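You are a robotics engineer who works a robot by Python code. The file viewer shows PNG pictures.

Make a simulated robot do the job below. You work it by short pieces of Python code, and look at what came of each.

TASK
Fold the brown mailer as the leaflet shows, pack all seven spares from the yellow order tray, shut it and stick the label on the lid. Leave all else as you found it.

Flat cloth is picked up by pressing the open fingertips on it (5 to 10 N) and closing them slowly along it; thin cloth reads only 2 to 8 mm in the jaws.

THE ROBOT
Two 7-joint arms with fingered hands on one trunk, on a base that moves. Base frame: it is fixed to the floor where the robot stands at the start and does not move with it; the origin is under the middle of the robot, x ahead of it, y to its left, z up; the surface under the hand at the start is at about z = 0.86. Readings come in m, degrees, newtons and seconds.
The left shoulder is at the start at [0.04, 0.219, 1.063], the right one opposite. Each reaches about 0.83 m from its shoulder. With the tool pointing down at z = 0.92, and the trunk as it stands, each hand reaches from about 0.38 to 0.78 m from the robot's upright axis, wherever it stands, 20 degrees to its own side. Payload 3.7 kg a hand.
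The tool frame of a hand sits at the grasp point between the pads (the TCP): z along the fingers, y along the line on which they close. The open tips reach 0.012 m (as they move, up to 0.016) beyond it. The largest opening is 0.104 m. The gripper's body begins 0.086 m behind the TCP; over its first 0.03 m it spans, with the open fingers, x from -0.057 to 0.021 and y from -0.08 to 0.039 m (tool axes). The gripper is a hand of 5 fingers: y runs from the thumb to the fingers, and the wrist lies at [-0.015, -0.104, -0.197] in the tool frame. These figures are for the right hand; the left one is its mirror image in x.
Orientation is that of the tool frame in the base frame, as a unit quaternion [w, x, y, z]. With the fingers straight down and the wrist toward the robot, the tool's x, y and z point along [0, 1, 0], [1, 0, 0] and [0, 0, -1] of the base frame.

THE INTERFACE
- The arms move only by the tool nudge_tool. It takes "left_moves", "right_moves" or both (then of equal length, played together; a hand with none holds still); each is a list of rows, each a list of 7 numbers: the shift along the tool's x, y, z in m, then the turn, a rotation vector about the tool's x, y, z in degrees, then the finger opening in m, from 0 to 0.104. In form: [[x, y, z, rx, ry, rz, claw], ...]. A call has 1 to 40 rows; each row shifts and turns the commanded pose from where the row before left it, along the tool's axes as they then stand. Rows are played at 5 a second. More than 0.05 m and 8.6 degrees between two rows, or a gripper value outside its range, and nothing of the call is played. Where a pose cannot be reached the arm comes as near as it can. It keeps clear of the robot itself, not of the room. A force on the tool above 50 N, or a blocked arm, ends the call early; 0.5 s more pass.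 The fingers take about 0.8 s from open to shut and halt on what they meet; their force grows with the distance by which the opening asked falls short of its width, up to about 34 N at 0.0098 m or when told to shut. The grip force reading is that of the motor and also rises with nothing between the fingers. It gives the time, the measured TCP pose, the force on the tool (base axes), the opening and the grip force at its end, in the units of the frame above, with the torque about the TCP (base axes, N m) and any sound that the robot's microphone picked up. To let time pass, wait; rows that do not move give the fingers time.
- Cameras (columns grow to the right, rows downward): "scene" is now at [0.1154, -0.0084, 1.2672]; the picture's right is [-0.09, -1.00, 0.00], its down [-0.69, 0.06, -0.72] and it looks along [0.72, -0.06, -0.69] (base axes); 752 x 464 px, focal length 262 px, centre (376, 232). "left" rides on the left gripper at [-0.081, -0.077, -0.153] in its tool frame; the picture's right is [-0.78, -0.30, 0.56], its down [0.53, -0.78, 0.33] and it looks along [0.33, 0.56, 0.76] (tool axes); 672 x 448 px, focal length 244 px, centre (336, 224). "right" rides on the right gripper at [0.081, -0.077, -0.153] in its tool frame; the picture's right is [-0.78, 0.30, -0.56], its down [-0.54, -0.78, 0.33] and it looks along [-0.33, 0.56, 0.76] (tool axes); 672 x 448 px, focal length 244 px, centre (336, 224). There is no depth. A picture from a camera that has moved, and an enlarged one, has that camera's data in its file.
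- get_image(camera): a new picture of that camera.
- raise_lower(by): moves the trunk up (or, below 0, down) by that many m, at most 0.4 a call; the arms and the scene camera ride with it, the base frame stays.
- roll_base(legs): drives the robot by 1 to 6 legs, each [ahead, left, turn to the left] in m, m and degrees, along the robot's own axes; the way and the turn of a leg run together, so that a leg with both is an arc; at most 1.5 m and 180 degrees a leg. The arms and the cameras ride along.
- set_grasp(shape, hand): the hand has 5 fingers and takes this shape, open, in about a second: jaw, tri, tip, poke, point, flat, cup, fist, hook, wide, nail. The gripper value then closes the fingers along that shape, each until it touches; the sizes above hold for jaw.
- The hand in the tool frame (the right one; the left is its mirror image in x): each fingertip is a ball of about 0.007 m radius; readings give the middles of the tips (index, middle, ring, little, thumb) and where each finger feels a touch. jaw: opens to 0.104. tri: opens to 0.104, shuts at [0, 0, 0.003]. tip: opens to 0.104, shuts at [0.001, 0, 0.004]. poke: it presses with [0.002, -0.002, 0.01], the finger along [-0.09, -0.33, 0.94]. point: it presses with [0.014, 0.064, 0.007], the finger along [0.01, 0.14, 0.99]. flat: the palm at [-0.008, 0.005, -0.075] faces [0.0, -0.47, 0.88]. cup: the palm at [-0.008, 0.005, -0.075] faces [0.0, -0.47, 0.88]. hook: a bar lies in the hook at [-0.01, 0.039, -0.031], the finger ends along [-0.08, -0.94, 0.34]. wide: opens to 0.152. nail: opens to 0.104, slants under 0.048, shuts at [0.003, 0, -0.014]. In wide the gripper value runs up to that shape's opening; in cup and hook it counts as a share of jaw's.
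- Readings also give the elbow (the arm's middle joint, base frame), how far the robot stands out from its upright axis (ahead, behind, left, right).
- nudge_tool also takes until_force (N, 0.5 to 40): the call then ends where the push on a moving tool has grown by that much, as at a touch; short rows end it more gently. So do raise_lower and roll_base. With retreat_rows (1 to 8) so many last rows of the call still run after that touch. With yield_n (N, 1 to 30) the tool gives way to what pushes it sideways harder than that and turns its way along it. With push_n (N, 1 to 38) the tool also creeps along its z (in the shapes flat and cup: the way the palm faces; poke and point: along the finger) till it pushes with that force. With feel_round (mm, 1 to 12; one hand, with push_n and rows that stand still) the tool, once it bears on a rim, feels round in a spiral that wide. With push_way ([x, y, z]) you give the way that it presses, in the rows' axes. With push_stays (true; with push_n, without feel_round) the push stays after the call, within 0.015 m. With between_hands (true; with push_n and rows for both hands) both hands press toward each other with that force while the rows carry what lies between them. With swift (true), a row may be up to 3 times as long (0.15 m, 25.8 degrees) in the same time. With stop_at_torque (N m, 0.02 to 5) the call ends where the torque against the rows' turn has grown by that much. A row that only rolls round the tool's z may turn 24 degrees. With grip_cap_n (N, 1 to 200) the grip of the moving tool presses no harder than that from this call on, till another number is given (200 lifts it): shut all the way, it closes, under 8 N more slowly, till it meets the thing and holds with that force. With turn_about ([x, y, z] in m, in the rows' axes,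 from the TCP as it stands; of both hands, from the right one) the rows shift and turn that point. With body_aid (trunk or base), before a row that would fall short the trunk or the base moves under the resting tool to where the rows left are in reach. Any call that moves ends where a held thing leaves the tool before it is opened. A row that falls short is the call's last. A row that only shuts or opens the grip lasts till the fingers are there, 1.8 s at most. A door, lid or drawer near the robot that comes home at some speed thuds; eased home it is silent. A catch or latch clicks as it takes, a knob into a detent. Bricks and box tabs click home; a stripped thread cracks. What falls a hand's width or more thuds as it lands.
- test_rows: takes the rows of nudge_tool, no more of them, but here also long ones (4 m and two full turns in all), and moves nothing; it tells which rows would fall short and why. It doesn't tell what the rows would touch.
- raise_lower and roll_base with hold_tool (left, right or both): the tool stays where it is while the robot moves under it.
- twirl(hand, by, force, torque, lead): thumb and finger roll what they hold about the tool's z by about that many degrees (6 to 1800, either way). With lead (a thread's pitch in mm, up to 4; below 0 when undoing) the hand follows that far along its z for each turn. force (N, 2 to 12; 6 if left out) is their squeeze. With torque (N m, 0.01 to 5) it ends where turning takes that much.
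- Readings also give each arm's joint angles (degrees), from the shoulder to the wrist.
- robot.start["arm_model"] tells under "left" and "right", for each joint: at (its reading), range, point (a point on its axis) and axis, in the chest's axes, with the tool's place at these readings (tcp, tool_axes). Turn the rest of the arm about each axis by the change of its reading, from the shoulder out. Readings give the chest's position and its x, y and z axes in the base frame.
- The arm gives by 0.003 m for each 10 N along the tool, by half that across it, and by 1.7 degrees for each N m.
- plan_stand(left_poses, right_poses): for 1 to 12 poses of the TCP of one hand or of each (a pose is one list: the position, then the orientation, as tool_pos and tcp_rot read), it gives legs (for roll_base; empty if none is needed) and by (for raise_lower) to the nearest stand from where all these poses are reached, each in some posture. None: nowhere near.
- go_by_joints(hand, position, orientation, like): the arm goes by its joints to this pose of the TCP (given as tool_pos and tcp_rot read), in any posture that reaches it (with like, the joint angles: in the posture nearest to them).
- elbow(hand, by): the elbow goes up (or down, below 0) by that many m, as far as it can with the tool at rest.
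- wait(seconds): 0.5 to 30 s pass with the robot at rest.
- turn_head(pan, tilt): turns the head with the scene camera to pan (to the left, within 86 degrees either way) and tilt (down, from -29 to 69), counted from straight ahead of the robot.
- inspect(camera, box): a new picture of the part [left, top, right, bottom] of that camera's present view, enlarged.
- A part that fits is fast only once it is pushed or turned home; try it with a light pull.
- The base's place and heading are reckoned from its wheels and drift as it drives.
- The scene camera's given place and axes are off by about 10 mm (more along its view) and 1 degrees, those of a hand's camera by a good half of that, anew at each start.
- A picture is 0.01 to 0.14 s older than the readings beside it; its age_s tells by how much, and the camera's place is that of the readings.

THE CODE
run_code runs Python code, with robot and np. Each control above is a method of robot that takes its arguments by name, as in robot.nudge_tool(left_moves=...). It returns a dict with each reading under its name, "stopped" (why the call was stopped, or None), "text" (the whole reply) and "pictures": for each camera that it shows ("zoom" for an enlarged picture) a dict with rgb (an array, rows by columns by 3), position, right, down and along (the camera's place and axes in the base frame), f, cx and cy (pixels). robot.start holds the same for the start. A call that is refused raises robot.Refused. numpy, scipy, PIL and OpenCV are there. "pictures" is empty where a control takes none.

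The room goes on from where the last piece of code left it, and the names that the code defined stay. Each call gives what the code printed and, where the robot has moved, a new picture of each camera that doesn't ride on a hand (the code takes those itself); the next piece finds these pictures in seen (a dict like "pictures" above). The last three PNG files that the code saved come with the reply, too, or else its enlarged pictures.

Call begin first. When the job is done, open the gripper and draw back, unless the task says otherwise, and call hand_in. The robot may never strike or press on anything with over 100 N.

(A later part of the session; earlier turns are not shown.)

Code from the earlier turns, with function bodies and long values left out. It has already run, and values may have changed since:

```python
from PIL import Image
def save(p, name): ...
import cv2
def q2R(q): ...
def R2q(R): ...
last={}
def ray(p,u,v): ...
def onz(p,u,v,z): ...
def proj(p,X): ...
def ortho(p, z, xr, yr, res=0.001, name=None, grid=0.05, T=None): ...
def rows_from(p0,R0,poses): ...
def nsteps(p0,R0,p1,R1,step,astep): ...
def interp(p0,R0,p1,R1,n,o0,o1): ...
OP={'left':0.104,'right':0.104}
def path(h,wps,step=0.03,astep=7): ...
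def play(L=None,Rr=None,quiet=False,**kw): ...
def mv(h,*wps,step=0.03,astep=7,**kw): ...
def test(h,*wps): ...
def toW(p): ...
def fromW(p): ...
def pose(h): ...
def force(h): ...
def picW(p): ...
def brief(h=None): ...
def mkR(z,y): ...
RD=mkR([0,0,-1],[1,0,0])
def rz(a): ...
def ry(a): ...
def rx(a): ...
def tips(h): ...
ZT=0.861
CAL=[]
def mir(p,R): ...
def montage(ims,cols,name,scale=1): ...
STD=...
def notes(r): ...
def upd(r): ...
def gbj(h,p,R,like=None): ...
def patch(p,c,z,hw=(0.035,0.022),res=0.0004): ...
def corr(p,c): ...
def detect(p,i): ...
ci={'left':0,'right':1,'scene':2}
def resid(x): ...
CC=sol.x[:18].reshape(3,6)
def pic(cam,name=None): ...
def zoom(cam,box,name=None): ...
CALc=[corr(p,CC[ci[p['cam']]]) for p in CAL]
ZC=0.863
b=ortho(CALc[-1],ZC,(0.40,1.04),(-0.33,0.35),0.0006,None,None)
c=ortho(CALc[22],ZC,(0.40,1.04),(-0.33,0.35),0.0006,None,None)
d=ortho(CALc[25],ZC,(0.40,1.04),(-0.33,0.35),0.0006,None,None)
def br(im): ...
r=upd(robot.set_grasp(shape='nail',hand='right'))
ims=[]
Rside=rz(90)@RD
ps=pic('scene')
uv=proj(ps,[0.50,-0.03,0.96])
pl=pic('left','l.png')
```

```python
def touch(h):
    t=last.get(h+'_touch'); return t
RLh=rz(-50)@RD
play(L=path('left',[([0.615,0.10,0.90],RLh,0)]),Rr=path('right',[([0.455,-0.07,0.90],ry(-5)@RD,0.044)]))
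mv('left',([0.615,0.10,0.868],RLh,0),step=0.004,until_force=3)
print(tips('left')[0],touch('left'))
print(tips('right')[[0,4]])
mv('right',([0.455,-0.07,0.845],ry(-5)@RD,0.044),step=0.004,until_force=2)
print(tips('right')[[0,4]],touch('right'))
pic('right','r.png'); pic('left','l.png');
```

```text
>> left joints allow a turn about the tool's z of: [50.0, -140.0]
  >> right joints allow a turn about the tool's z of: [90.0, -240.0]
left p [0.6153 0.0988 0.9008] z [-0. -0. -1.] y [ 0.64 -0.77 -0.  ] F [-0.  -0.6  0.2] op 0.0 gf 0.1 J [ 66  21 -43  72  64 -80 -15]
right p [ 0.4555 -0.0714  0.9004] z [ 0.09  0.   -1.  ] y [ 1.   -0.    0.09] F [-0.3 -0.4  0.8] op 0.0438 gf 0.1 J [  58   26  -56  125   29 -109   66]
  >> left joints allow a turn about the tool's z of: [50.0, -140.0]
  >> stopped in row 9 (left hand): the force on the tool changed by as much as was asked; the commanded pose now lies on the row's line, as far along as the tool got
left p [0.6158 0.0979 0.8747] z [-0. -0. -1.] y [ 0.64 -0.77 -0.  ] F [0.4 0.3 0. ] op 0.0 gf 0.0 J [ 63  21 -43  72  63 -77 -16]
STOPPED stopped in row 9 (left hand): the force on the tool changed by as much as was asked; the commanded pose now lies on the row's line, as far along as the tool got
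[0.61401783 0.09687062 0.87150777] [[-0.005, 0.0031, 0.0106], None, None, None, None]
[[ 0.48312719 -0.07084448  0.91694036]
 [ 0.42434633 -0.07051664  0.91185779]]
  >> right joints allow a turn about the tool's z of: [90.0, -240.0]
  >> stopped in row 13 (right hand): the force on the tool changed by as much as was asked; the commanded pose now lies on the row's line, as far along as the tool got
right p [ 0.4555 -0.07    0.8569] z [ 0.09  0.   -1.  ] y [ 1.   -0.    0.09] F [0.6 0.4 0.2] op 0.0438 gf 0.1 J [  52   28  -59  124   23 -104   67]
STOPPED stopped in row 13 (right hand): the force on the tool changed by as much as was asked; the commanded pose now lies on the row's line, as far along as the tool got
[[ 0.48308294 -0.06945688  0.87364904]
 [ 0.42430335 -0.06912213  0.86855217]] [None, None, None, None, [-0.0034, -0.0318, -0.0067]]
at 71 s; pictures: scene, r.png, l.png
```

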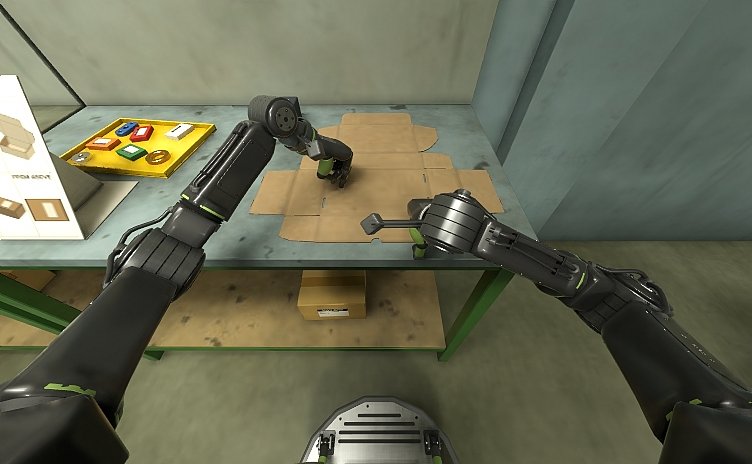

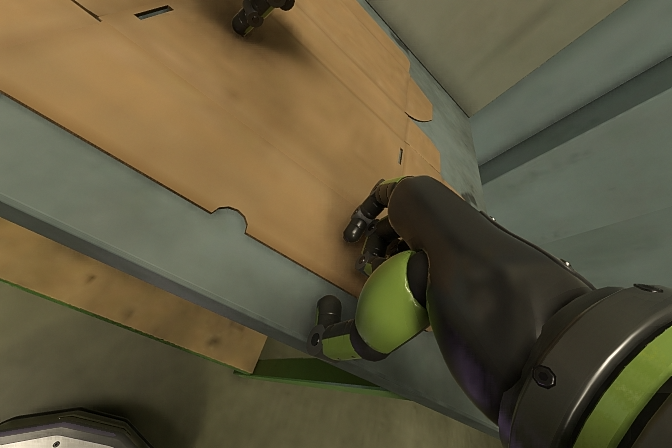

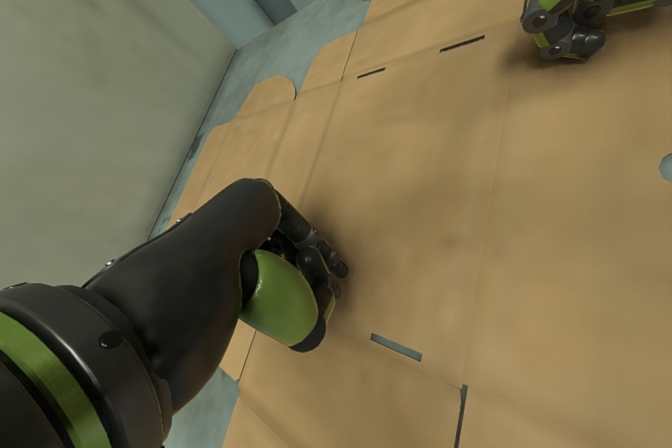

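```python
def hold(h,n=6,rows=6):
    r=upd(robot.nudge_tool(**{h+'_moves':[[0,0,0,0,0,0,OP[h]]]*rows},push_n=n,push_stays=True)); notes(r); brief(h)
hold('left',7)
p,R=pose('right')
mv('right',(p+[0.012,0,0],R),step=0.003,push_n=2)
print(tips('right')[[0,4]],touch('right'))
zs=[]
def zr(h='right',box=(260,230,410,370)): return zoom(h,box)['rgb']
zs.append(zr())
p,R=pose('right')
mv('right',(p+[0.006,0,0],R),step=0.002,push_n=2)
print(tips('right')[[0,4]],touch('right')); brief('left')
zs.append(zr())
montage(zs,2,'m.png')
```

```text
>> left_still pressing with: 7
  >> left joints allow a turn about the tool's z of: [50.0, -140.0]
left p [0.614  0.0988 0.8699] z [-0. -0. -1.] y [ 0.64 -0.77  0.  ] F [ 1.3 -1.2  3.8] op 0.0 gf 0.1 J [ 63  21 -43  72  63 -77 -16]
  >> left_still pressing with: 7
  >> right joints allow a turn about the tool's z of: [20.0, -240.0]
right p [ 0.467  -0.0715  0.8554] z [ 0.09  0.   -1.  ] y [ 1.   -0.    0.09] F [-0.8  0.7 -0.3] op 0.0438 gf 0.1 J [  53   28  -59  122   24 -102   66]
[[ 0.49459804 -0.07098086  0.87214904]
 [ 0.43581845 -0.07064611  0.86705217]] None
  >> left_still pressing with: 7
  >> right joints allow a turn about the tool's z of: [20.0, -240.0]
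right p [ 0.4719 -0.0715  0.8566] z [ 0.09  0.   -1.  ] y [ 1.   -0.    0.09] F [-3.1  0.4  2.9] op 0.0436 gf 0.1 J [  53   27  -59  120   24 -101   65]
[[ 0.4995118  -0.07090722  0.87329719]
 [ 0.44072321 -0.07058253  0.86830452]] [None, None, None, None, [-0.002, -0.0284, -0.0068]]
left p [0.6125 0.1016 0.872 ] z [ 0.   -0.01 -1.  ] y [ 0.64 -0.77  0.01] F [-2.1  1.2 10.4] op 0.0 gf 0.0 J [ 63  21 -43  72  63 -77 -17]
at 76 s; pictures: scene, m.png
```

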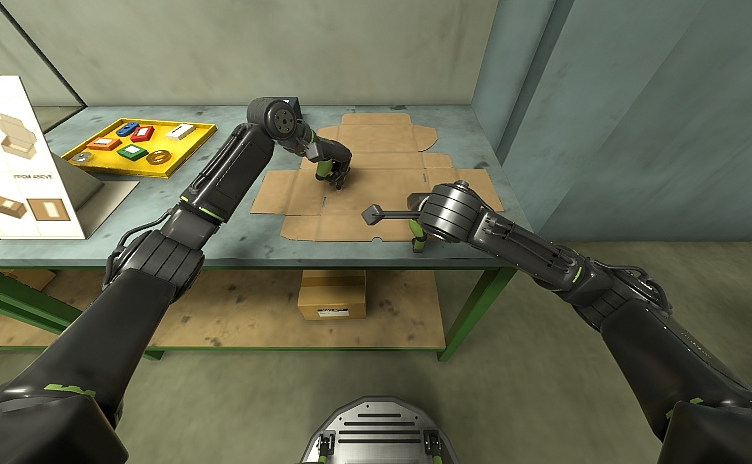

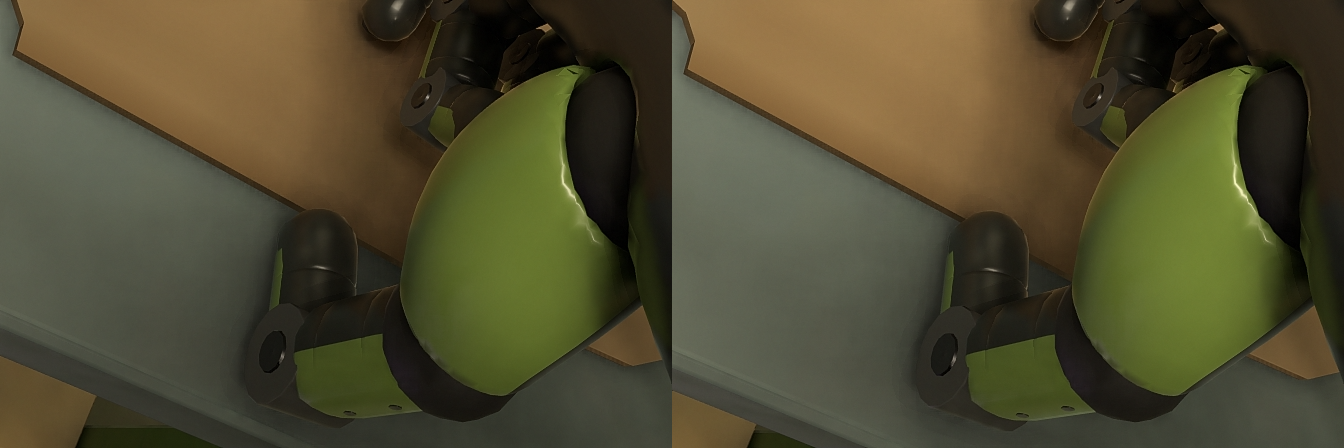

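```python
p,R=pose('right')
mv('right',(p+[0.001,0,0.007],R),step=0.002)
print(tips('right')[[0,4]],touch('right')); brief('left')
zs=[zr(box=(200,180,420,370))]
def top(name='o.png',z=None,xr=(0.36,1.04),yr=(-0.36,0.36),res=0.0008,grid=0.05):
    ps=pic('scene'); uv=np.array([proj(ps,[x,y,ZT]) for x in xr for y in yr]); b=[max(0,uv[:,0].min()),max(0,uv[:,1].min()),min(752,uv[:,0].max()),min(464,uv[:,1].max())]
    pz=zoom('scene',b); ortho(pz,z or ZC,xr,yr,res,name,grid); return pz
ZC=0.8635
montage(zs,1,'m.png'); top();
```

```text
>> left_still pressing with: 7
  >> right joints allow a turn about the tool's z of: [20.0, -240.0]
right p [ 0.4731 -0.0712  0.863 ] z [ 0.09  0.   -1.  ] y [ 1.   -0.    0.09] F [-0.   0.4 -0.4] op 0.044 gf 0.1 J [  54   27  -58  120   24 -102   64]
[[ 0.5007353  -0.07066653  0.87977669]
 [ 0.44196182 -0.07026699  0.87461447]] None
left p [0.614  0.1014 0.8719] z [ 0. -0. -1.] y [ 0.64 -0.77  0.  ] F [-3.8  3.  10.1] op 0.0 gf 0.1 J [ 63  21 -43  72  63 -77 -17]
at 77 s; pictures: scene, m.png, o.png
```

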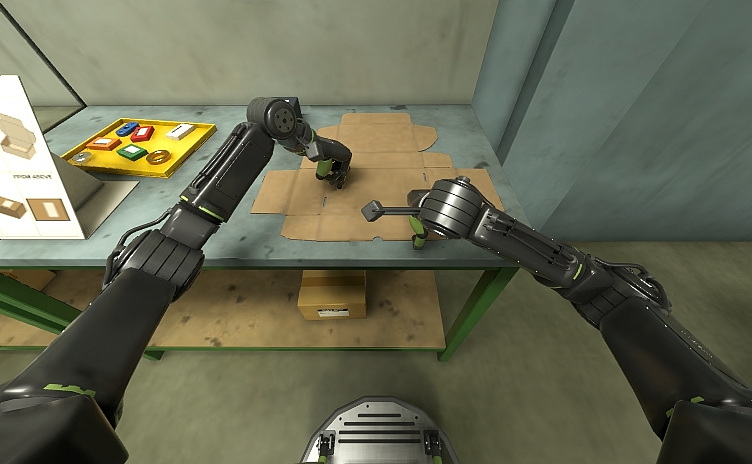

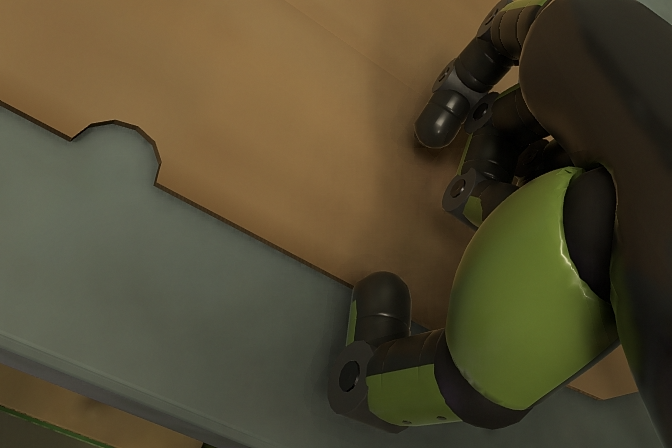

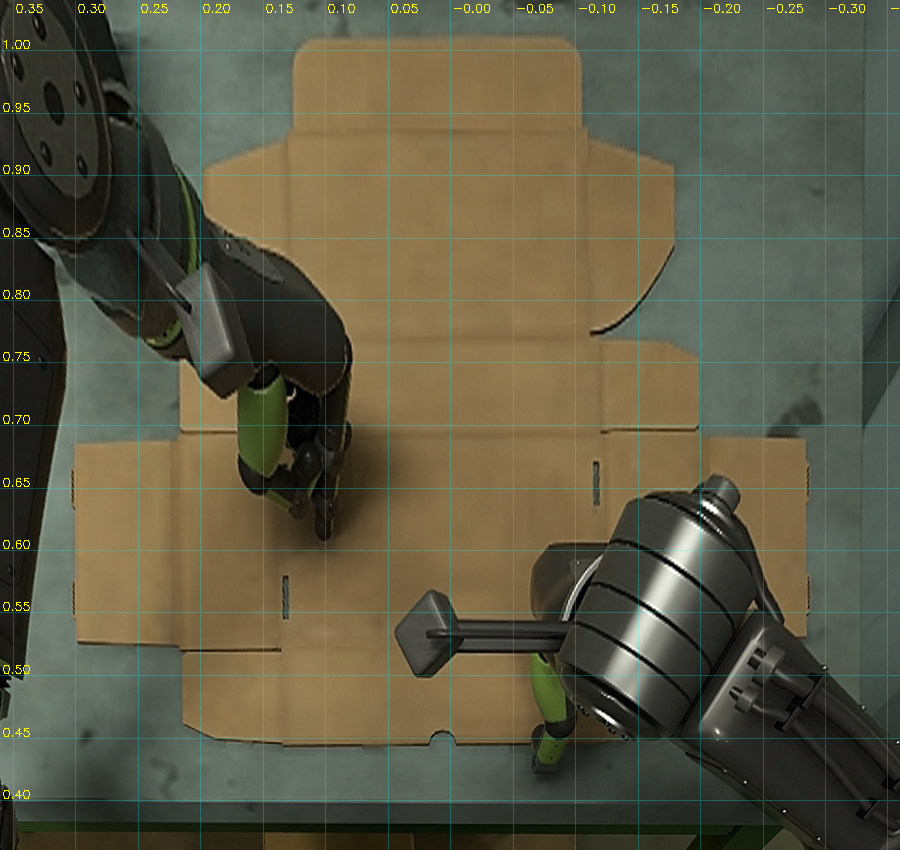

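```python
pl,Rl=pose('left'); p,R=pose('right')
play(L=path('left',[(pl+[0,0,0.05],Rl,0),([0.56,0.26,0.98],rz(-20)@RD,0)]),Rr=path('right',[(p+[-0.005,0,0.06],R),([0.55,-0.05,0.93],RD)]))
def shape(h,s):
    r=upd(robot.set_grasp(shape=s,hand=h)); OP[h]=min(last[h+'_opening'],0.104) if s!='wide' else 0.15
    if OP[h]>0.095 and s!='wide': OP[h]=0.104
    print(h,s,last[h+'_opening'],last[h+'_fingertips'])
shape('right','jaw')
mv('right',([0.625,0.0,0.89],RD,0.08))
mv('right',([0.625,0.0,0.865],RD,0.08),step=0.004,until_force=3)
print(tips('right'),touch('right'))
```

```text
>> left joints allow a turn about the tool's z of: [90.0, -160.0]
  >> right joints allow a turn about the tool's z of: [110.0, -140.0]
left p [0.5592 0.259  0.9747] z [ 0.  0. -1.] y [ 0.94 -0.34 -0.  ] F [-0.  -0.2 -0.3] op 0.0 gf 0.0 J [ 63  43 -32  96  60 -92  12]
right p [ 0.5494 -0.0485  0.9286] z [ 0. -0. -1.] y [ 1. -0.  0.] F [-0.2  0.7  0.2] op 0.044 gf 0.0 J [  68   18  -55   98   36 -102   56]
right jaw 0.099 [[0.0065, 0.0553, 0.0037], [-0.0113, 0.0539, 0.0039], [-0.0265, 0.052, 0.0024], [-0.0432, 0.0464, -0.015], [0.0014, -0.0584, 0.0016]]
  >> right joints allow a turn about the tool's z of: [60.0, -90.0]
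right p [6.260e-01 3.000e-04 8.927e-01] z [-0. -0. -1.] y [ 1. -0. -0.] F [ 0.7 -0.4  0.9] op 0.081 gf 0.0 J [ 71   7 -59  72  32 -87  51]
  >> right joints allow a turn about the tool's z of: [60.0, -90.0]
  >> stopped in row 6 (right hand): the force on the tool changed by as much as was asked; the commanded pose now lies on the row's line, as far along as the tool got
right p [ 0.6264 -0.0012  0.874 ] z [ 0.    0.01 -1.  ] y [ 1. -0.  0.] F [ 0.  -0.4  0.6] op 0.0811 gf 0.1 J [ 70   7 -59  72  31 -85  51]
STOPPED stopped in row 6 (right hand): the force on the tool changed by as much as was asked; the commanded pose now lies on the row's line, as far along as the tool got
[[ 6.74089888e-01  4.86345551e-03  8.69858878e-01]
 [ 6.73157191e-01 -1.17401368e-02  8.70764857e-01]
 [ 6.74923881e-01 -2.81596790e-02  8.73573315e-01]
 [ 6.71886324e-01 -4.38324570e-02  8.87483645e-01]
 [ 5.77977688e-01 -7.62283666e-04  8.71976928e-01]] [None, [-0.0094, 0.0476, 0.0123], None, None, None]
at 83 s; pictures: scene
```

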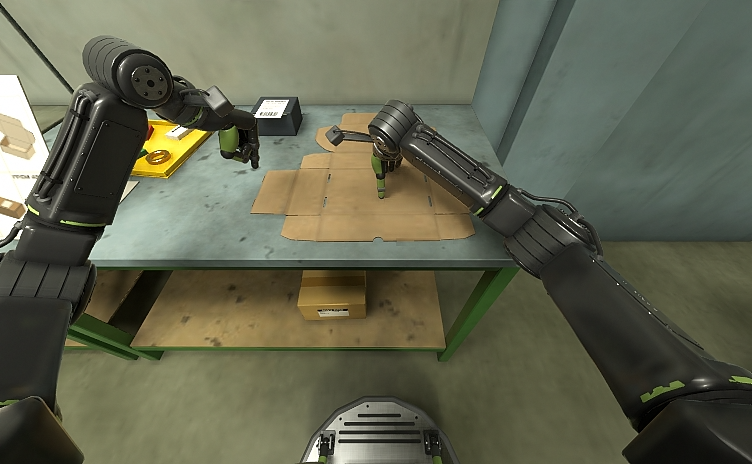

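```python
np.set_printoptions(suppress=True,precision=4)
p,R=pose('right')
mv('right',(p+[0,0,-0.003],ry(0.8)@R),step=0.001); print(touch('right'))
upd(robot.wait(seconds=0.5)); brief('right'); print(last['right_mean force'],touch('right'))
p,R=pose('right')
mv('right',(p+[-0.03,-0.04,0],R),step=0.006); print(touch('right'))
top();
```

```text
>> right joints allow a turn about the tool's z of: [60.0, -80.0]
right p [ 0.627  -0.0008  0.8747] z [-0.01  0.   -1.  ] y [ 1.   -0.   -0.01] F [-1.2 -0.7  3.2] op 0.0805 gf 0.0 J [ 70   6 -59  71  31 -85  51]
[None, [-0.0092, 0.0471, 0.0112], None, None, None]
right p [ 0.6268 -0.0007  0.8747] z [-0.  0. -1.] y [ 1.  0. -0.] F [-1.1 -0.9  5. ] op 0.0807 gf 0.0 J [ 70   7 -59  71  31 -85  51]
[-0.06, -1.36, 3.51] [None, [-0.0098, 0.0478, 0.0112], None, None, None]
  >> right joints allow a turn about the tool's z of: [80.0, -100.0]
right p [ 0.5979 -0.0364  0.8757] z [-0.    0.01 -1.  ] y [ 1.    0.01 -0.  ] F [0.1 1.5 3.7] op 0.0813 gf 0.1 J [ 66  15 -58  84  32 -89  52]
[None, [-0.0119, 0.0482, 0.0121], None, None, None]
at 87 s; pictures: scene, o.png
```

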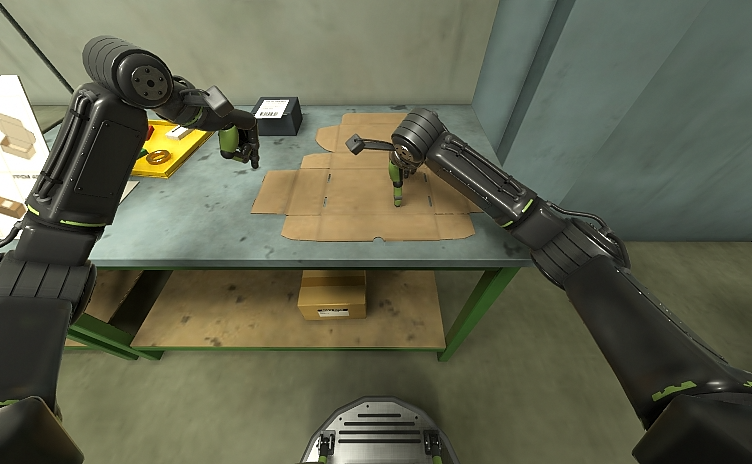

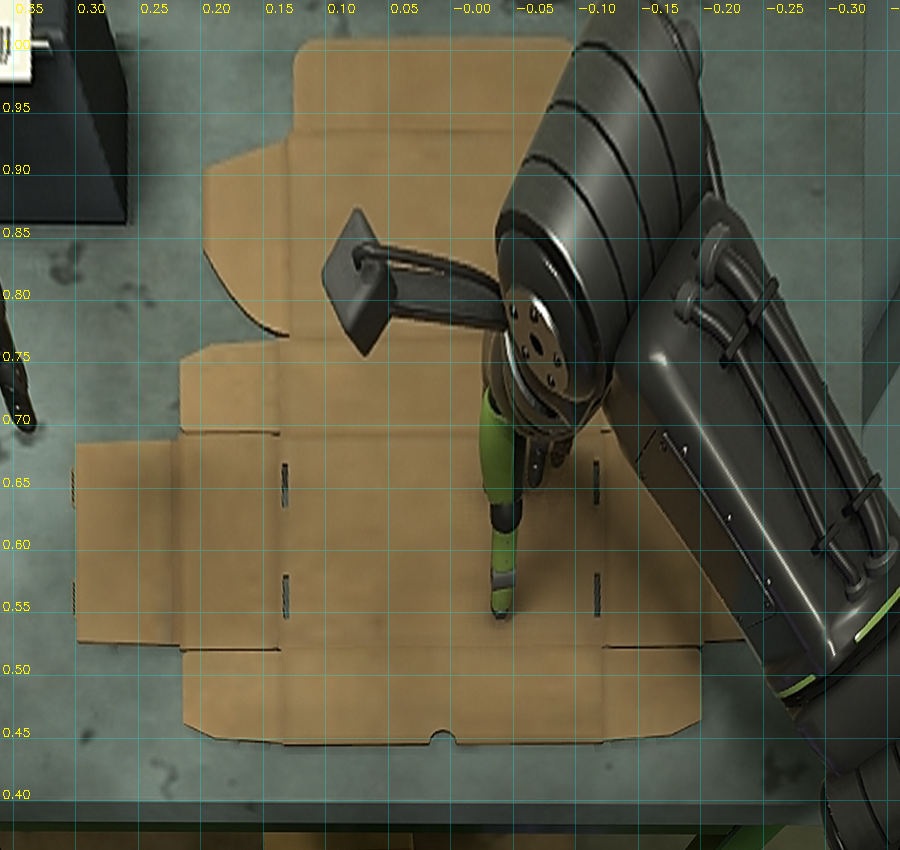

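```python
def notes(r):
    for ln in r['text'].split('\n'):
        if ln.split(':')[0] not in STD and ln.strip() and 'joints allow' not in ln and not ln.startswith('stopped'): print('  >>',ln)
p,R=pose('right')
mv('right',(p+[0,0,0.03],R),([0.52,-0.03,0.93],RD))
shape('right','flat')
upd(robot.wait(seconds=0.5)); print(last['right_fingertips'],last['right_opening'])
pic('left','l.png'); pic('right','r.png');
```

```text
right p [ 0.5191 -0.0359  0.9281] z [-0.01 -0.   -1.  ] y [ 1.   -0.01 -0.01] F [-0.  -0.2 -0.3] op 0.0815 gf 0.0 J [  67   17  -55  103   36 -106   60]
right flat 0.0959 [[0.0108, 0.0955, -0.0237], [-0.0108, 0.1041, -0.016], [-0.0318, 0.0943, -0.0201], [-0.0526, 0.07, -0.0312], [0.0467, 0.053, -0.0454]]
[[0.012, 0.0959, -0.0246], [-0.0106, 0.1062, -0.0196], [-0.0325, 0.0978, -0.0242], [-0.0542, 0.0714, -0.0304], [0.0406, 0.0565, -0.0468]] 0.0959
at 90 s; pictures: scene, l.png, r.png
```

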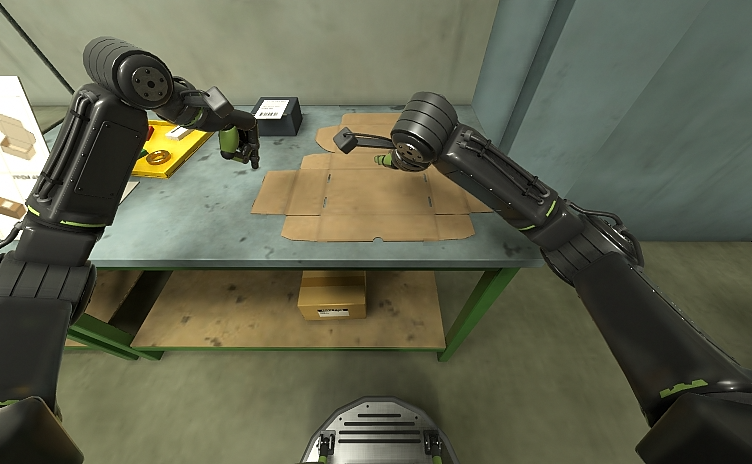

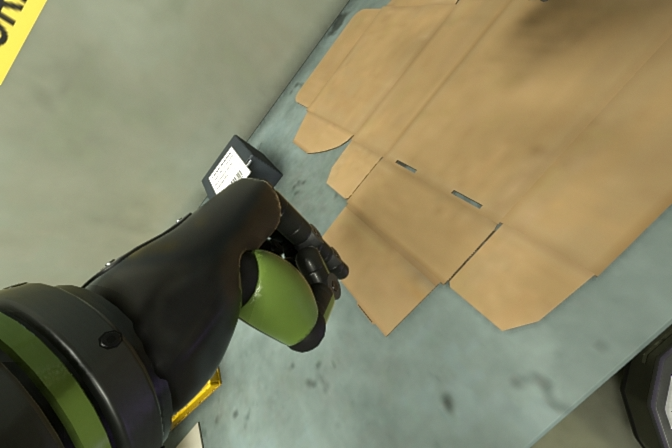

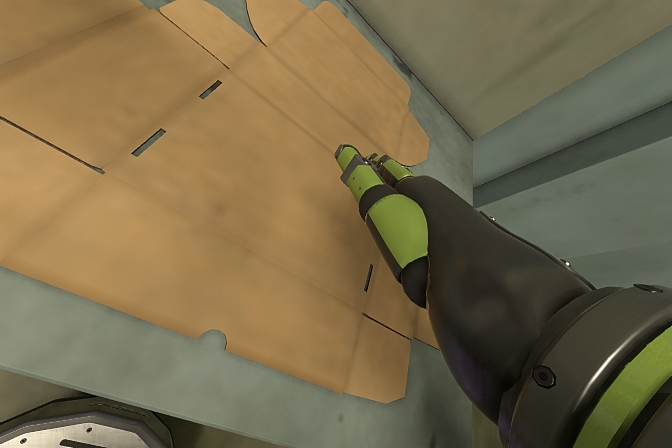

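```python
OP['right']=0.104
RF=ry(-15)@RD
mv('right',([0.59,0.015,0.845],RF))
print(tips('right'))
mv('right',([0.59,0.015,0.815],RF),step=0.004,until_force=4)
print(tips('right'),touch('right'))
p,R=pose('right')
mv('right',(p+[0,0,-0.002],RF),step=0.001); print(touch('right'))
p,R=pose('right')
mv('right',(p+[-0.03,-0.04,0],R),step=0.006); print(touch('right'))
top();
```

```text
right p [0.5895 0.0186 0.8444] z [ 0.26 -0.   -0.97] y [0.97 0.   0.26] F [0.8 0.1 0. ] op 0.0959 gf 0.0 J [ 61  12 -68  91  13 -83  66]
[[ 0.6757  0.0309  0.893 ]
 [ 0.687   0.0083  0.8909]
 [ 0.6777 -0.0136  0.8932]
 [ 0.6526 -0.0345  0.8943]
 [ 0.6327  0.059   0.9042]]
right p [0.5915 0.014  0.8186] z [ 0.27  0.   -0.96] y [0.96 0.01 0.27] F [1.1 0.8 2.4] op 0.0 gf 0.0 J [ 58  12 -69  90  10 -80  67]
STOPPED stopped in row 8 (right hand): the force on the tool changed by as much as was asked; the commanded pose now lies on the row's line, as far along as the tool got
[[ 0.6767  0.0263  0.8691]
 [ 0.6884  0.0039  0.8678]
 [ 0.6788 -0.0171  0.868 ]
 [ 0.6541 -0.0388  0.8694]
 [ 0.6337  0.0546  0.8791]] [None, [-0.0106, 0.1055, -0.0151], None, None, None]
right p [0.5914 0.0161 0.8199] z [ 0.27  0.   -0.96] y [ 0.96 -0.    0.27] F [-2.  -0.2  4.7] op 0.0 gf 0.1 J [ 58  12 -69  89  10 -80  67]
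[[0.0117, 0.0953, -0.0192], [-0.012, 0.1061, -0.0162], None, None, None]
right p [ 0.5621 -0.0232  0.8201] z [ 0.27  0.   -0.96] y [0.96 0.   0.27] F [0.7 2.5 6.3] op 0.096 gf 0.0 J [ 55  20 -68 101  10 -83  67]
[[0.0123, 0.094, -0.0193], [-0.0104, 0.1047, -0.0162], None, None, None]
at 97 s; pictures: scene, o.png
```

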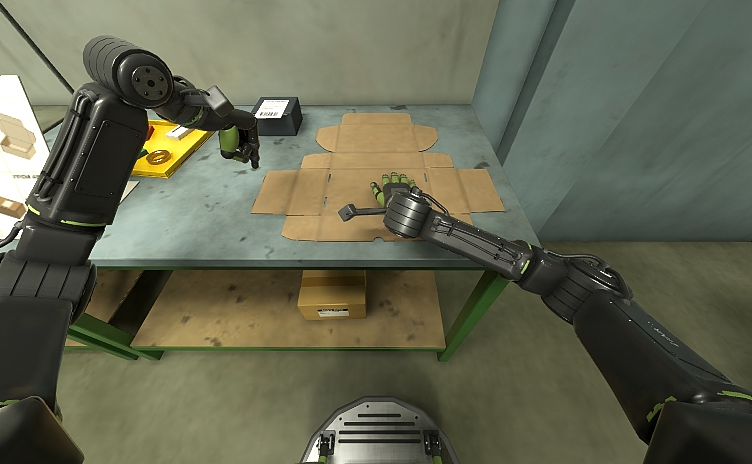

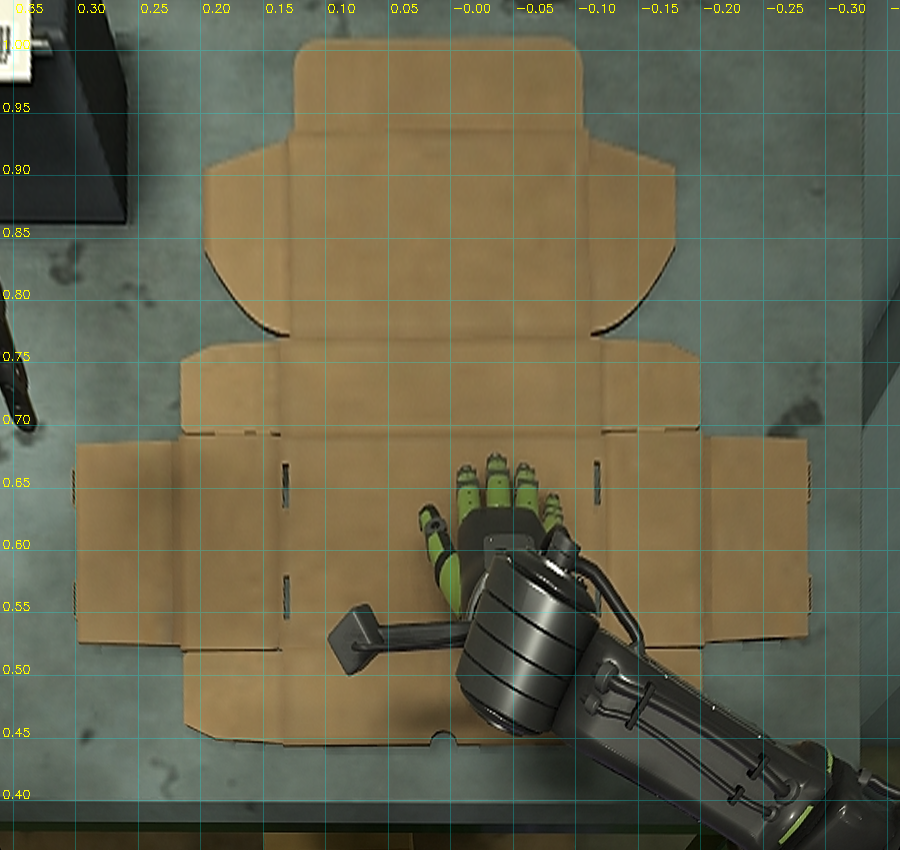

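```python
p,R=pose('right')
mv('right',(p+[0,0,0.06],R),([0.60,-0.2,0.93],RD))
shape('right','poke'); OP['right']=0
play(L=path('left',[([0.712,0.24,0.89],RD,0)]),Rr=path('right',[([0.712,-0.222,0.89],RD,0)]))
mv('left',([0.712,0.24,0.865],RD,0),step=0.004,until_force=2)
mv('right',([0.712,-0.222,0.865],RD,0),step=0.004,until_force=2)
for h in('left','right'): print(tips(h)[0],touch(h))
pic('left','l.png'); pic('right','r.png');
```

```text
right p [ 0.5999 -0.2021  0.926 ] z [-0.02  0.   -1.  ] y [ 1.   -0.01 -0.02] F [-0.1  0.1 -0.1] op 0.096 gf 0.1 J [ 68  36 -50  91  46 -88  39]
right poke 0.0002 [[0.0007, 0.007, 0.005], [-0.0096, -0.0045, -0.0444], [-0.0254, -0.0065, -0.0507], [-0.0358, -0.0082, -0.0575], [0.0103, 0.0005, -0.0396]]
left p [0.7119 0.2385 0.8899] z [-0.  0. -1.] y [ 1. -0. -0.] F [ 0.   0.  -0.2] op 0.0 gf 0.0 J [ 71  21 -42  53  38 -73  17]
right p [ 0.7111 -0.2245  0.8899] z [-0.  0. -1.] y [ 1. -0. -0.] F [ 0.2 -0.1  0.1] op 0.0002 gf 0.0 J [ 74  23 -51  53  44 -71  21]
left p [0.7121 0.2409 0.8716] z [-0. -0. -1.] y [ 1.    0.01 -0.  ] F [ 0.3 -0.3  1. ] op 0.0 gf 0.0 J [ 69  21 -42  52  38 -71  17]
STOPPED stopped in row 7 (left hand): the force on the tool changed by as much as was asked; the commanded pose now lies on the row's line, as far along as the tool got
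right p [ 0.7125 -0.2218  0.8707] z [-0.  0. -1.] y [ 1. -0. -0.] F [0.  0.8 0.7] op 0.0002 gf 0.1 J [ 72  22 -51  52  44 -69  21]
STOPPED stopped in row 7 (right hand): the force on the tool changed by as much as was asked; the commanded pose now lies on the row's line, as far along as the tool got
[0.7136 0.2388 0.8688] [[-0.0052, 0.003, 0.0111], None, None, None, None]
[ 0.7122 -0.2205  0.8678] [[0.0051, 0.0039, 0.0118], None, None, None, None]
at 107 s; pictures: scene, l.png, r.png
```

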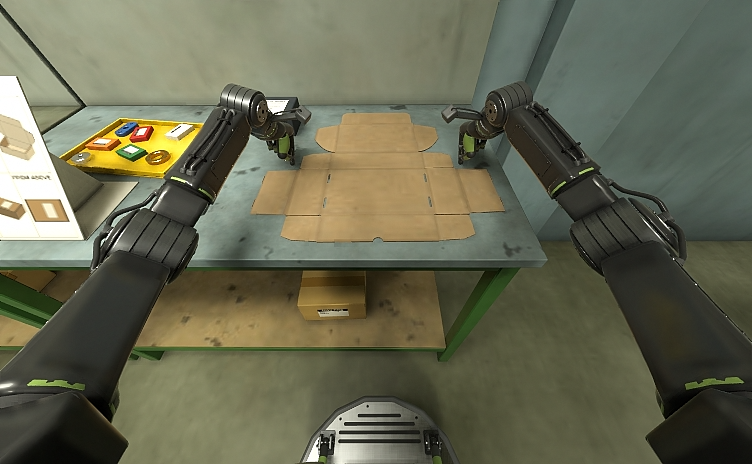

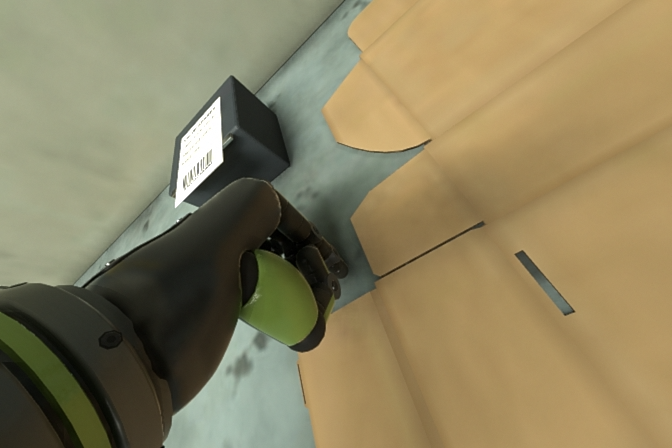

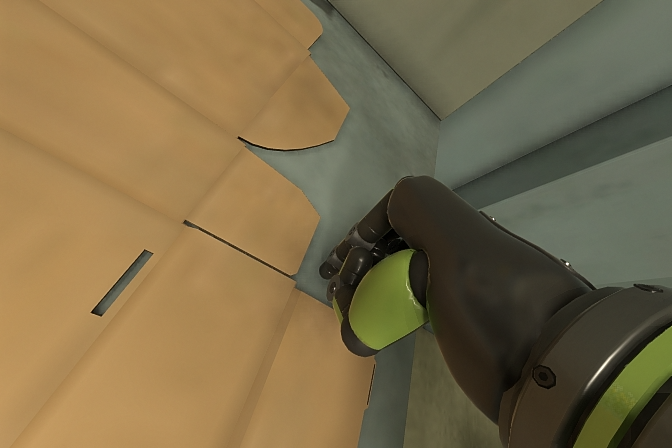

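```python
def both(dl,dr=None,step=0.006,**kw):
    dr=dl if dr is None else dr
    pl,Rl=pose('left'); pr,Rr_=pose('right')
    n=int(max(1,np.ceil(max(np.linalg.norm(dl),np.linalg.norm(dr))/step)))
    return play(L=interp(pl,Rl,pl+dl,Rl,n,OP['left'],OP['left']),Rr=interp(pr,Rr_,pr+dr,Rr_,n,OP['right'],OP['right']),**kw)
both([-0.016,-0.015,-0.0008],[-0.015,0.012,-0.0008],step=0.004)
for h in('left','right'): print(tips(h)[0],touch(h))
both([-0.04,-0.04,0],step=0.005)
for h in('left','right'): print(tips(h)[0],touch(h))
top();
```

```text
left p [0.6951 0.2254 0.8703] z [-0. -0. -1.] y [ 1.    0.01 -0.  ] F [-1.5 -0.   2.3] op 0.0 gf 0.0 J [ 66  22 -42  60  36 -74  22]
right p [ 0.6953 -0.2089  0.8716] z [-0.  0. -1.] y [ 1. -0. -0.] F [0.3 1.  1.7] op 0.0002 gf 0.1 J [ 70  24 -51  60  42 -72  26]
[0.6939 0.2239 0.8675] [[-0.0053, 0.0022, 0.0115], None, None, None, None]
[ 0.695  -0.2077  0.8687] [[0.0056, 0.0025, 0.0101], None, None, None, None]
left p [0.6553 0.1869 0.8727] z [-0. -0. -1.] y [ 1.    0.01 -0.  ] F [0.9 0.3 3.7] op 0.0 gf 0.1 J [ 62  23 -42  75  34 -82  31]
right p [ 0.6573 -0.2502  0.8718] z [-0.  0. -1.] y [ 1. -0. -0.] F [0.9 1.5 3.1] op 0.0002 gf 0.1 J [ 65  34 -48  74  44 -75  27]
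[0.6577 0.1849 0.8681] [[-0.0011, 0.0011, 0.0103], None, None, None, None]
[ 0.6589 -0.2486  0.8682] [[0.0033, 0.0036, 0.0111], None, None, None, None]
at 111 s; pictures: scene, o.png
```

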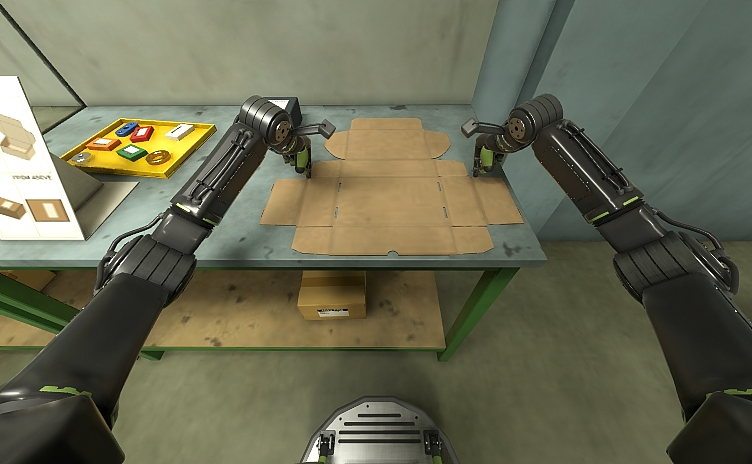

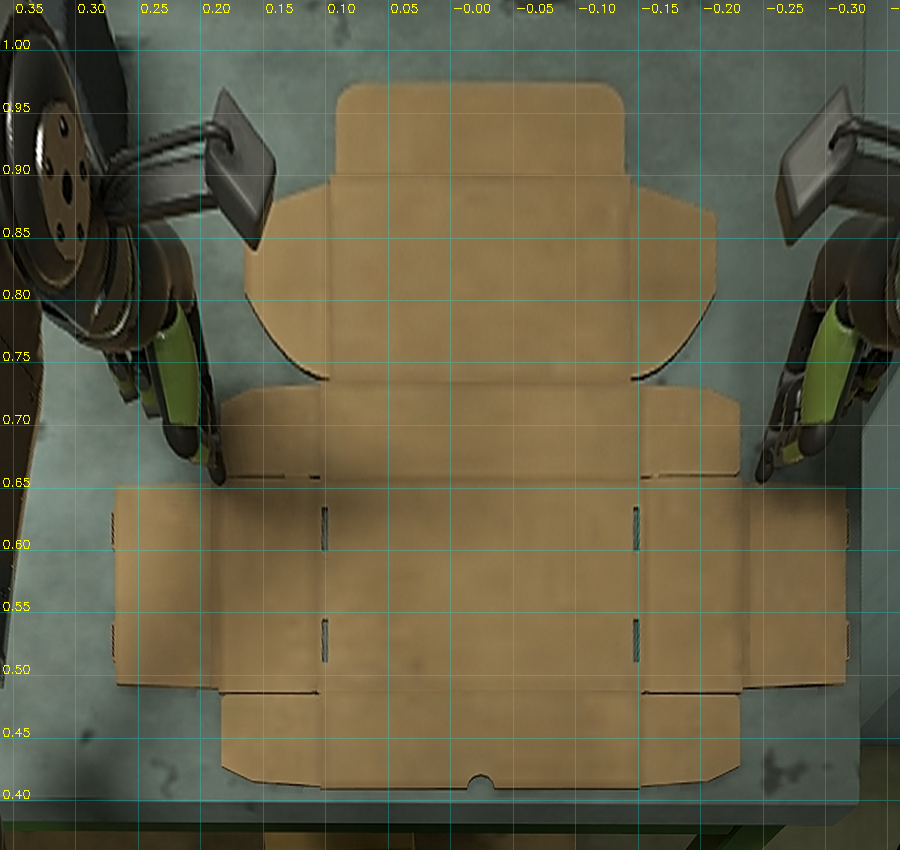

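```python
both([-0.112,-0.065,0],step=0.006)
for h in('left','right'): print(tips(h)[0],touch(h))
both([0,-0.096,0],step=0.006)
for h in('left','right'): print(tips(h)[0],touch(h))
both([0.004,0.004,0.05],[0.004,-0.004,0.05],step=0.02)
```

```text
left p [0.5441 0.1202 0.8724] z [ 0.  0. -1.] y [1. 0. 0.] F [0.6 0.9 3.5] op 0.0 gf 0.1 J [ 54  25 -45 104  29 -98  48]
right p [ 0.5436 -0.3164  0.8702] z [-0.  0. -1.] y [ 1. -0. -0.] F [1.6 0.5 1. ] op 0.0002 gf 0.1 J [ 51  57 -42 102  52 -76  34]
[0.5449 0.1183 0.8688] [[-0.0004, 0.0036, 0.0095], None, None, None, None]
[ 0.5415 -0.3137  0.8684] [[0.0031, -0.0032, 0.0077], None, None, None, None]
left p [0.5425 0.0254 0.8702] z [-0. -0. -1.] y [ 1.  0. -0.] F [-1.1  0.1  0.6] op 0.0 gf 0.1 J [  58   12  -53   96   24 -100   54]
right p [ 0.5429 -0.4106  0.8698] z [-0.  0. -1.] y [ 1. -0. -0.] F [0.6 0.5 0. ] op 0.0002 gf 0.0 J [ 48  65 -38  93  62 -68  20]
[0.5358 0.0216 0.8702] [[-0.0051, -0.0048, 0.0069], None, None, None, None]
[ 0.5435 -0.4085  0.8669] None
left p [0.547  0.0313 0.9213] z [-0.  0. -1.] y [ 1.    0.01 -0.  ] F [0.3 0.2 0.4] op 0.0 gf 0.0 J [  66   13  -53   96   31 -103   55]
right p [ 0.5468 -0.4153  0.9209] z [-0.  0. -1.] y [ 1. -0. -0.] F [ 0.2 -0.1  0.2] op 0.0002 gf 0.0 J [ 55  64 -37  91  64 -76  18]
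at 122 s; pictures: scene
```

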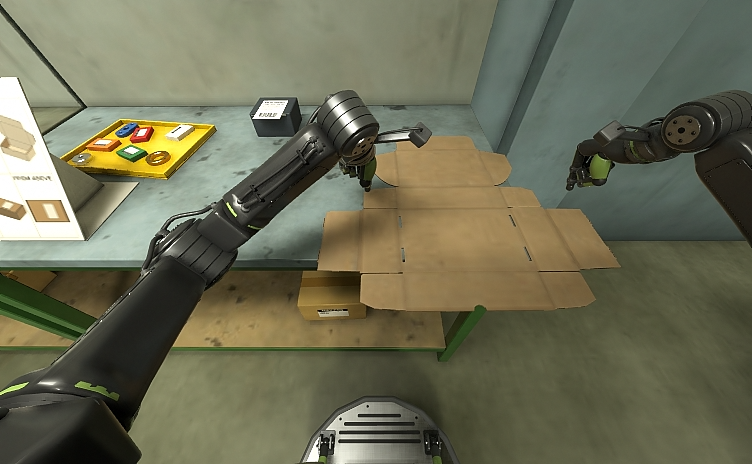

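```python
play(L=path('left',[([0.52,0.24,1.0],RD,0)]),Rr=path('right',[([0.52,-0.27,1.0],RD,0)]))
def base():
    x,y,a=last['robot x, y, heading']; p=toW([x,y,0]); return np.array([p[0],p[1],a-10.5])
r=upd(robot.roll_base(legs=[[-0.12,-0.18,0]])); notes(r); print(base()); brief()
top(xr=(0.26,0.92),yr=(-0.52,0.16));
```

```text
left p [0.5219 0.2371 0.9971] z [-0.  0. -1.] y [ 1. -0. -0.] F [-0.2 -0.4 -0.2] op 0.0 gf 0.1 J [  67   43  -38  108   53 -103   41]
right p [ 0.5215 -0.2703  0.9985] z [-0. -0. -1.] y [ 1.  0. -0.] F [-0.3 -1.  -0.1] op 0.0002 gf 0.0 J [ 69  52 -41 108  59 -97  39]
[-0.1188 -0.1762 -0.4   ]
left p [0.402  0.052  0.9988] z [-0. -0. -1.] y [ 1.   -0.01 -0.  ] F [-0.2 -0.2 -0.1] op 0.0 gf 0.1 J [  67   43  -38  108   53 -103   41]
right p [ 0.3983 -0.4537  0.9999] z [-0. -0. -1.] y [ 1. -0. -0.] F [-0.6 -0.4 -0.8] op 0.0002 gf 0.0 J [ 69  52 -41 108  59 -97  39]
at 127 s; pictures: scene, o.png
```

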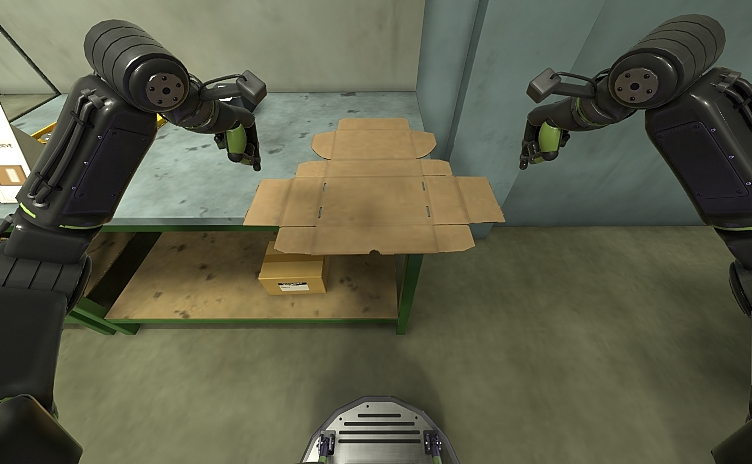

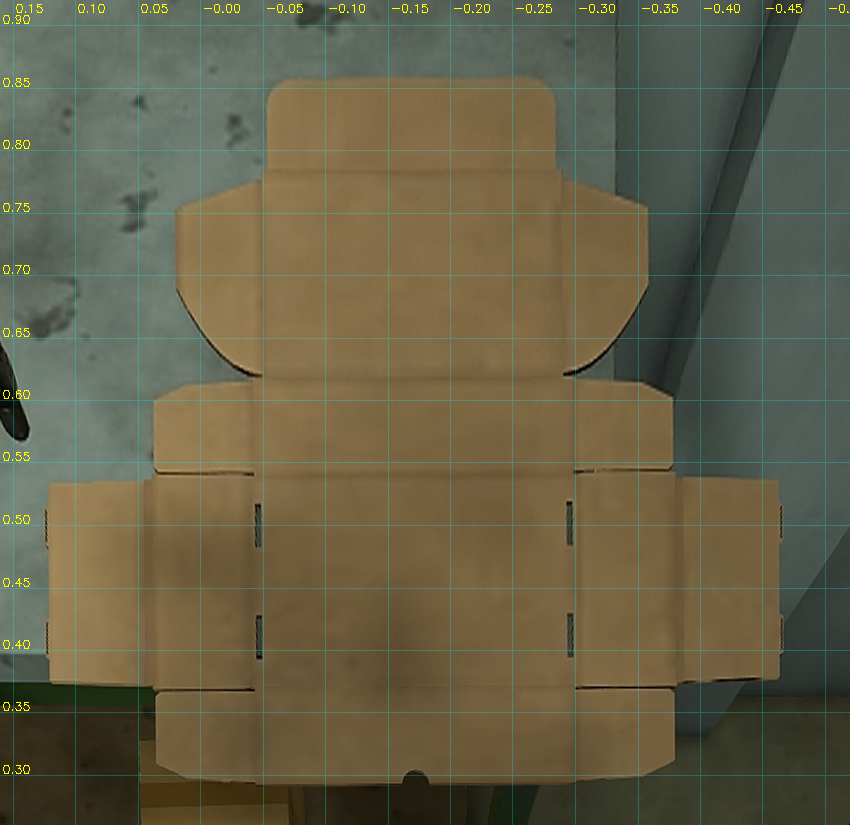

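```python
import time
BOX={'c':np.array([0.456,-0.171,ZC]),'yaw':0.3}
ANG=dict(f=0,b=0,fl=0,fr=0,bl=0,br=0,sl=0,sr=0,tl=0,tr=0,il=0,ir=0,lid=0,tuck=0,wl=0,wr=0)
def B2W(p): return BOX['c']+np.array(p,float)@rz(BOX['yaw']).T
def W2B(p): return (np.array(p,float)-BOX['c'])@rz(BOX['yaw'])
def panels(A=None):
    A={**ANG,**(A or {})}; P={}
    def child(T,o,R): return (T[0]+T[1]@np.array(o,float),T[1]@R)
    def poly(T,pts): return np.array([T[0]+T[1]@np.array([x,y,0]) for x,y in pts])
    T0=(np.zeros(3),np.eye(3)); P['floor']=poly(T0,[(-.085,-.131),(.085,-.131),(.085,.131),(-.085,.131)])
    Tf=child(T0,[-.085,0,0],ry(A['f'])); P['f']=poly(Tf,[(0,-.128),(-.077,-.128),(-.077,.128),(0,.128)])
    Tb=child(T0,[.085,0,0],ry(-A['b'])); P['b']=poly(Tb,[(0,-.128),(.077,-.128),(.077,.128),(0,.128)])
    Tl=child(Tb,[.077,0,0],ry(-A['lid'])); P['lid']=poly(Tl,[(0,-.12),(.166,-.12),(.166,.12),(0,.12)])
    Tt=child(Tl,[.166,0,0],ry(-A['tuck'])); P['tuck']=poly(Tt,[(0,-.115),(.058,-.115),(.07,-.108),(.074,-.095),(.074,.095),(.07,.108),(.058,.115),(0,.115)])
    for s,n in((1,'l'),(-1,'r')):
        T=child(Tf,[0,s*.128,0],rx(s*A['f'+n])); P['f'+n]=poly(T,[(-.002,0),(-.002,s*.08),(-.059,s*.08),(-.071,s*.055),(-.075,0)])
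        T=child(Tb,[0,s*.128,0],rx(s*A['b'+n])); P['b'+n]=poly(T,[(.002,0),(.002,s*.08),(.059,s*.08),(.071,s*.055),(.075,0)])
        T=child(Tl,[0,s*.12,0],rx(s*A['w'+n])); P['w'+n]=poly(T,[(.003,0),(.008,s*.015),(.025,s*.036),(.073,s*.069),(.136,s*.069),(.159,0)])
        T=child(T0,[0,s*.131,0],rx(s*A['s'+n])); P['s'+n]=poly(T,[(-.086,0),(-.086,s*.079),(.086,s*.079),(.086,0)])
        T=child(T,[0,s*.079,0],rx(s*A['t'+n])); P['t'+n]=poly(T,[(-.082,0),(-.082,s*.006),(.082,s*.006),(.082,0)])
        T=child(T,[0,s*.006,0],rx(s*A['i'+n])); P['i'+n]=poly(T,[(-.082,0),(-.079,s*.076),(.079,s*.076),(.082,0)])
    return P
def overlay(p,A=None,name=None,only=None,col=(0,255,255)):
    im=np.ascontiguousarray(p['rgb']).astype(np.uint8).copy()
    for k,pts in panels(A).items():
        if only and k not in only: continue
        W=B2W(pts)
        if (((W-p['position'])@p['along'])<0.02).any(): continue
        uv=np.array([proj(p,x) for x in W])-0.5; cv2.polylines(im,[(uv*16).astype(np.int32)],True,col,1,cv2.LINE_AA,4)
    if name: Image.fromarray(im).save(name)
    return im
SLB=np.array([[0.0448,0.1248],[-0.0448,0.1248],[0.0448,-0.1248],[-0.0448,-0.1248]])
def locate(p,verbose=True):
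    A=[];Bq=[]
    for s in SLB:
        c=B2W([*s,0]); im=patch(p,c,ZC); red=im[...,0].astype(float); med=np.median(red)
        m=((red<0.75*med)&(im.sum(-1)>0)).astype(np.uint8)
        n,lab,st,cen=cv2.connectedComponentsWithStats(m)
        for k in range(1,n):
            x,y,w,h,a=st[k]
            if 70<h<105 and w<30 and x>0 and y>0 and x+w<im.shape[1] and y+h<im.shape[0]:
                A.append(s); Bq.append([c[0]+0.035-(y+(h-1)/2)*0.0004,c[1]+0.022-cen[k][0]*0.0004])
    A=np.array(A);Bq=np.array(Bq)
    if len(A)>=2:
        a=A-A.mean(0); b=Bq-Bq.mean(0); yaw=np.degrees(np.arctan2((a[:,0]*b[:,1]-a[:,1]*b[:,0]).sum(),(a*b).sum()))
        BOX['yaw']=yaw; BOX['c']=np.array([*(Bq.mean(0)-rz(yaw)[:2,:2]@A.mean(0)),ZC])
    if verbose: print('slots',len(A),BOX)
def boxzoom(m=0.3,zmax=0.1,xr=None):
    ps=pic('scene'); xr=xr or(-0.18,0.41)
    uv=np.array([proj(ps,B2W([x,y,z])) for x in xr for y in(-m,m) for z in (0,zmax)]); b=[max(0,uv[:,0].min()),max(0,uv[:,1].min()),min(752,uv[:,0].max()),min(464,uv[:,1].max())]
    return zoom('scene',b)
pz=boxzoom(); locate(pz); overlay(pz,None,'o.png')
shape('left','jaw'); shape('right','point'); OP['right']=0
def tipR(h,tip,R,i=0,off=None):
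    off=np.array(last[h+'_fingertips'][i]) if off is None else np.array(off)
    return np.array(tip)-R@off
test('left',([0.445,-0.15,0.90],rz(-75)@RD,0.07))
Rp=ry(-80)@RD
test('right',(tipR('right',[0.25,-0.25,0.95],Rp),Rp,0),(tipR('right',[0.25,-0.18,0.84],Rp),Rp,0),(tipR('right',[0.31,-0.18,0.84],Rp),Rp,0))
```

```text
slots 4 {'c': array([ 0.4563, -0.171 ,  0.8635]), 'yaw': np.float64(0.41705147361767086)}
left jaw 0.0925 [[-0.0054, 0.0532, 0.0037], [0.0107, 0.0506, 0.003], [0.0271, 0.0518, 0.0021], [0.042, 0.0495, -0.015], [-0.0015, -0.056, 0.003]]
right point 0.0002 [[0.0141, 0.0658, -0.0011], [-0.01, -0.0078, -0.0521], [-0.0254, -0.0105, -0.0586], [-0.0379, -0.0107, -0.0616], [0.0174, 0.035, -0.0279]]
every row is in reach
left fingertips at the last pose, as now bent (base frame): [[0.51, -0.265, 0.898], [0.525, -0.257, 0.897], [0.54, -0.251, 0.9], [0.553, -0.242, 0.92], [0.464, -0.154, 0.899]]
right hand would fall short: row 1, 2, 3, 4 (row 1: joint 4 at its end (1 is at the shoulder); short by 0.032 m and 9.0 degrees; another posture of the arm reaches the last pose; with body_aid the robot looks for a place from which the rows are in reach)
right fingertips at the last pose, as now bent (base frame): [[0.363, -0.263, 0.84], [0.304, -0.299, 0.776], [0.3, -0.315, 0.775], [0.3, -0.328, 0.775], [0.33, -0.265, 0.814]]
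at 130 s; pictures: scene, o.png
```

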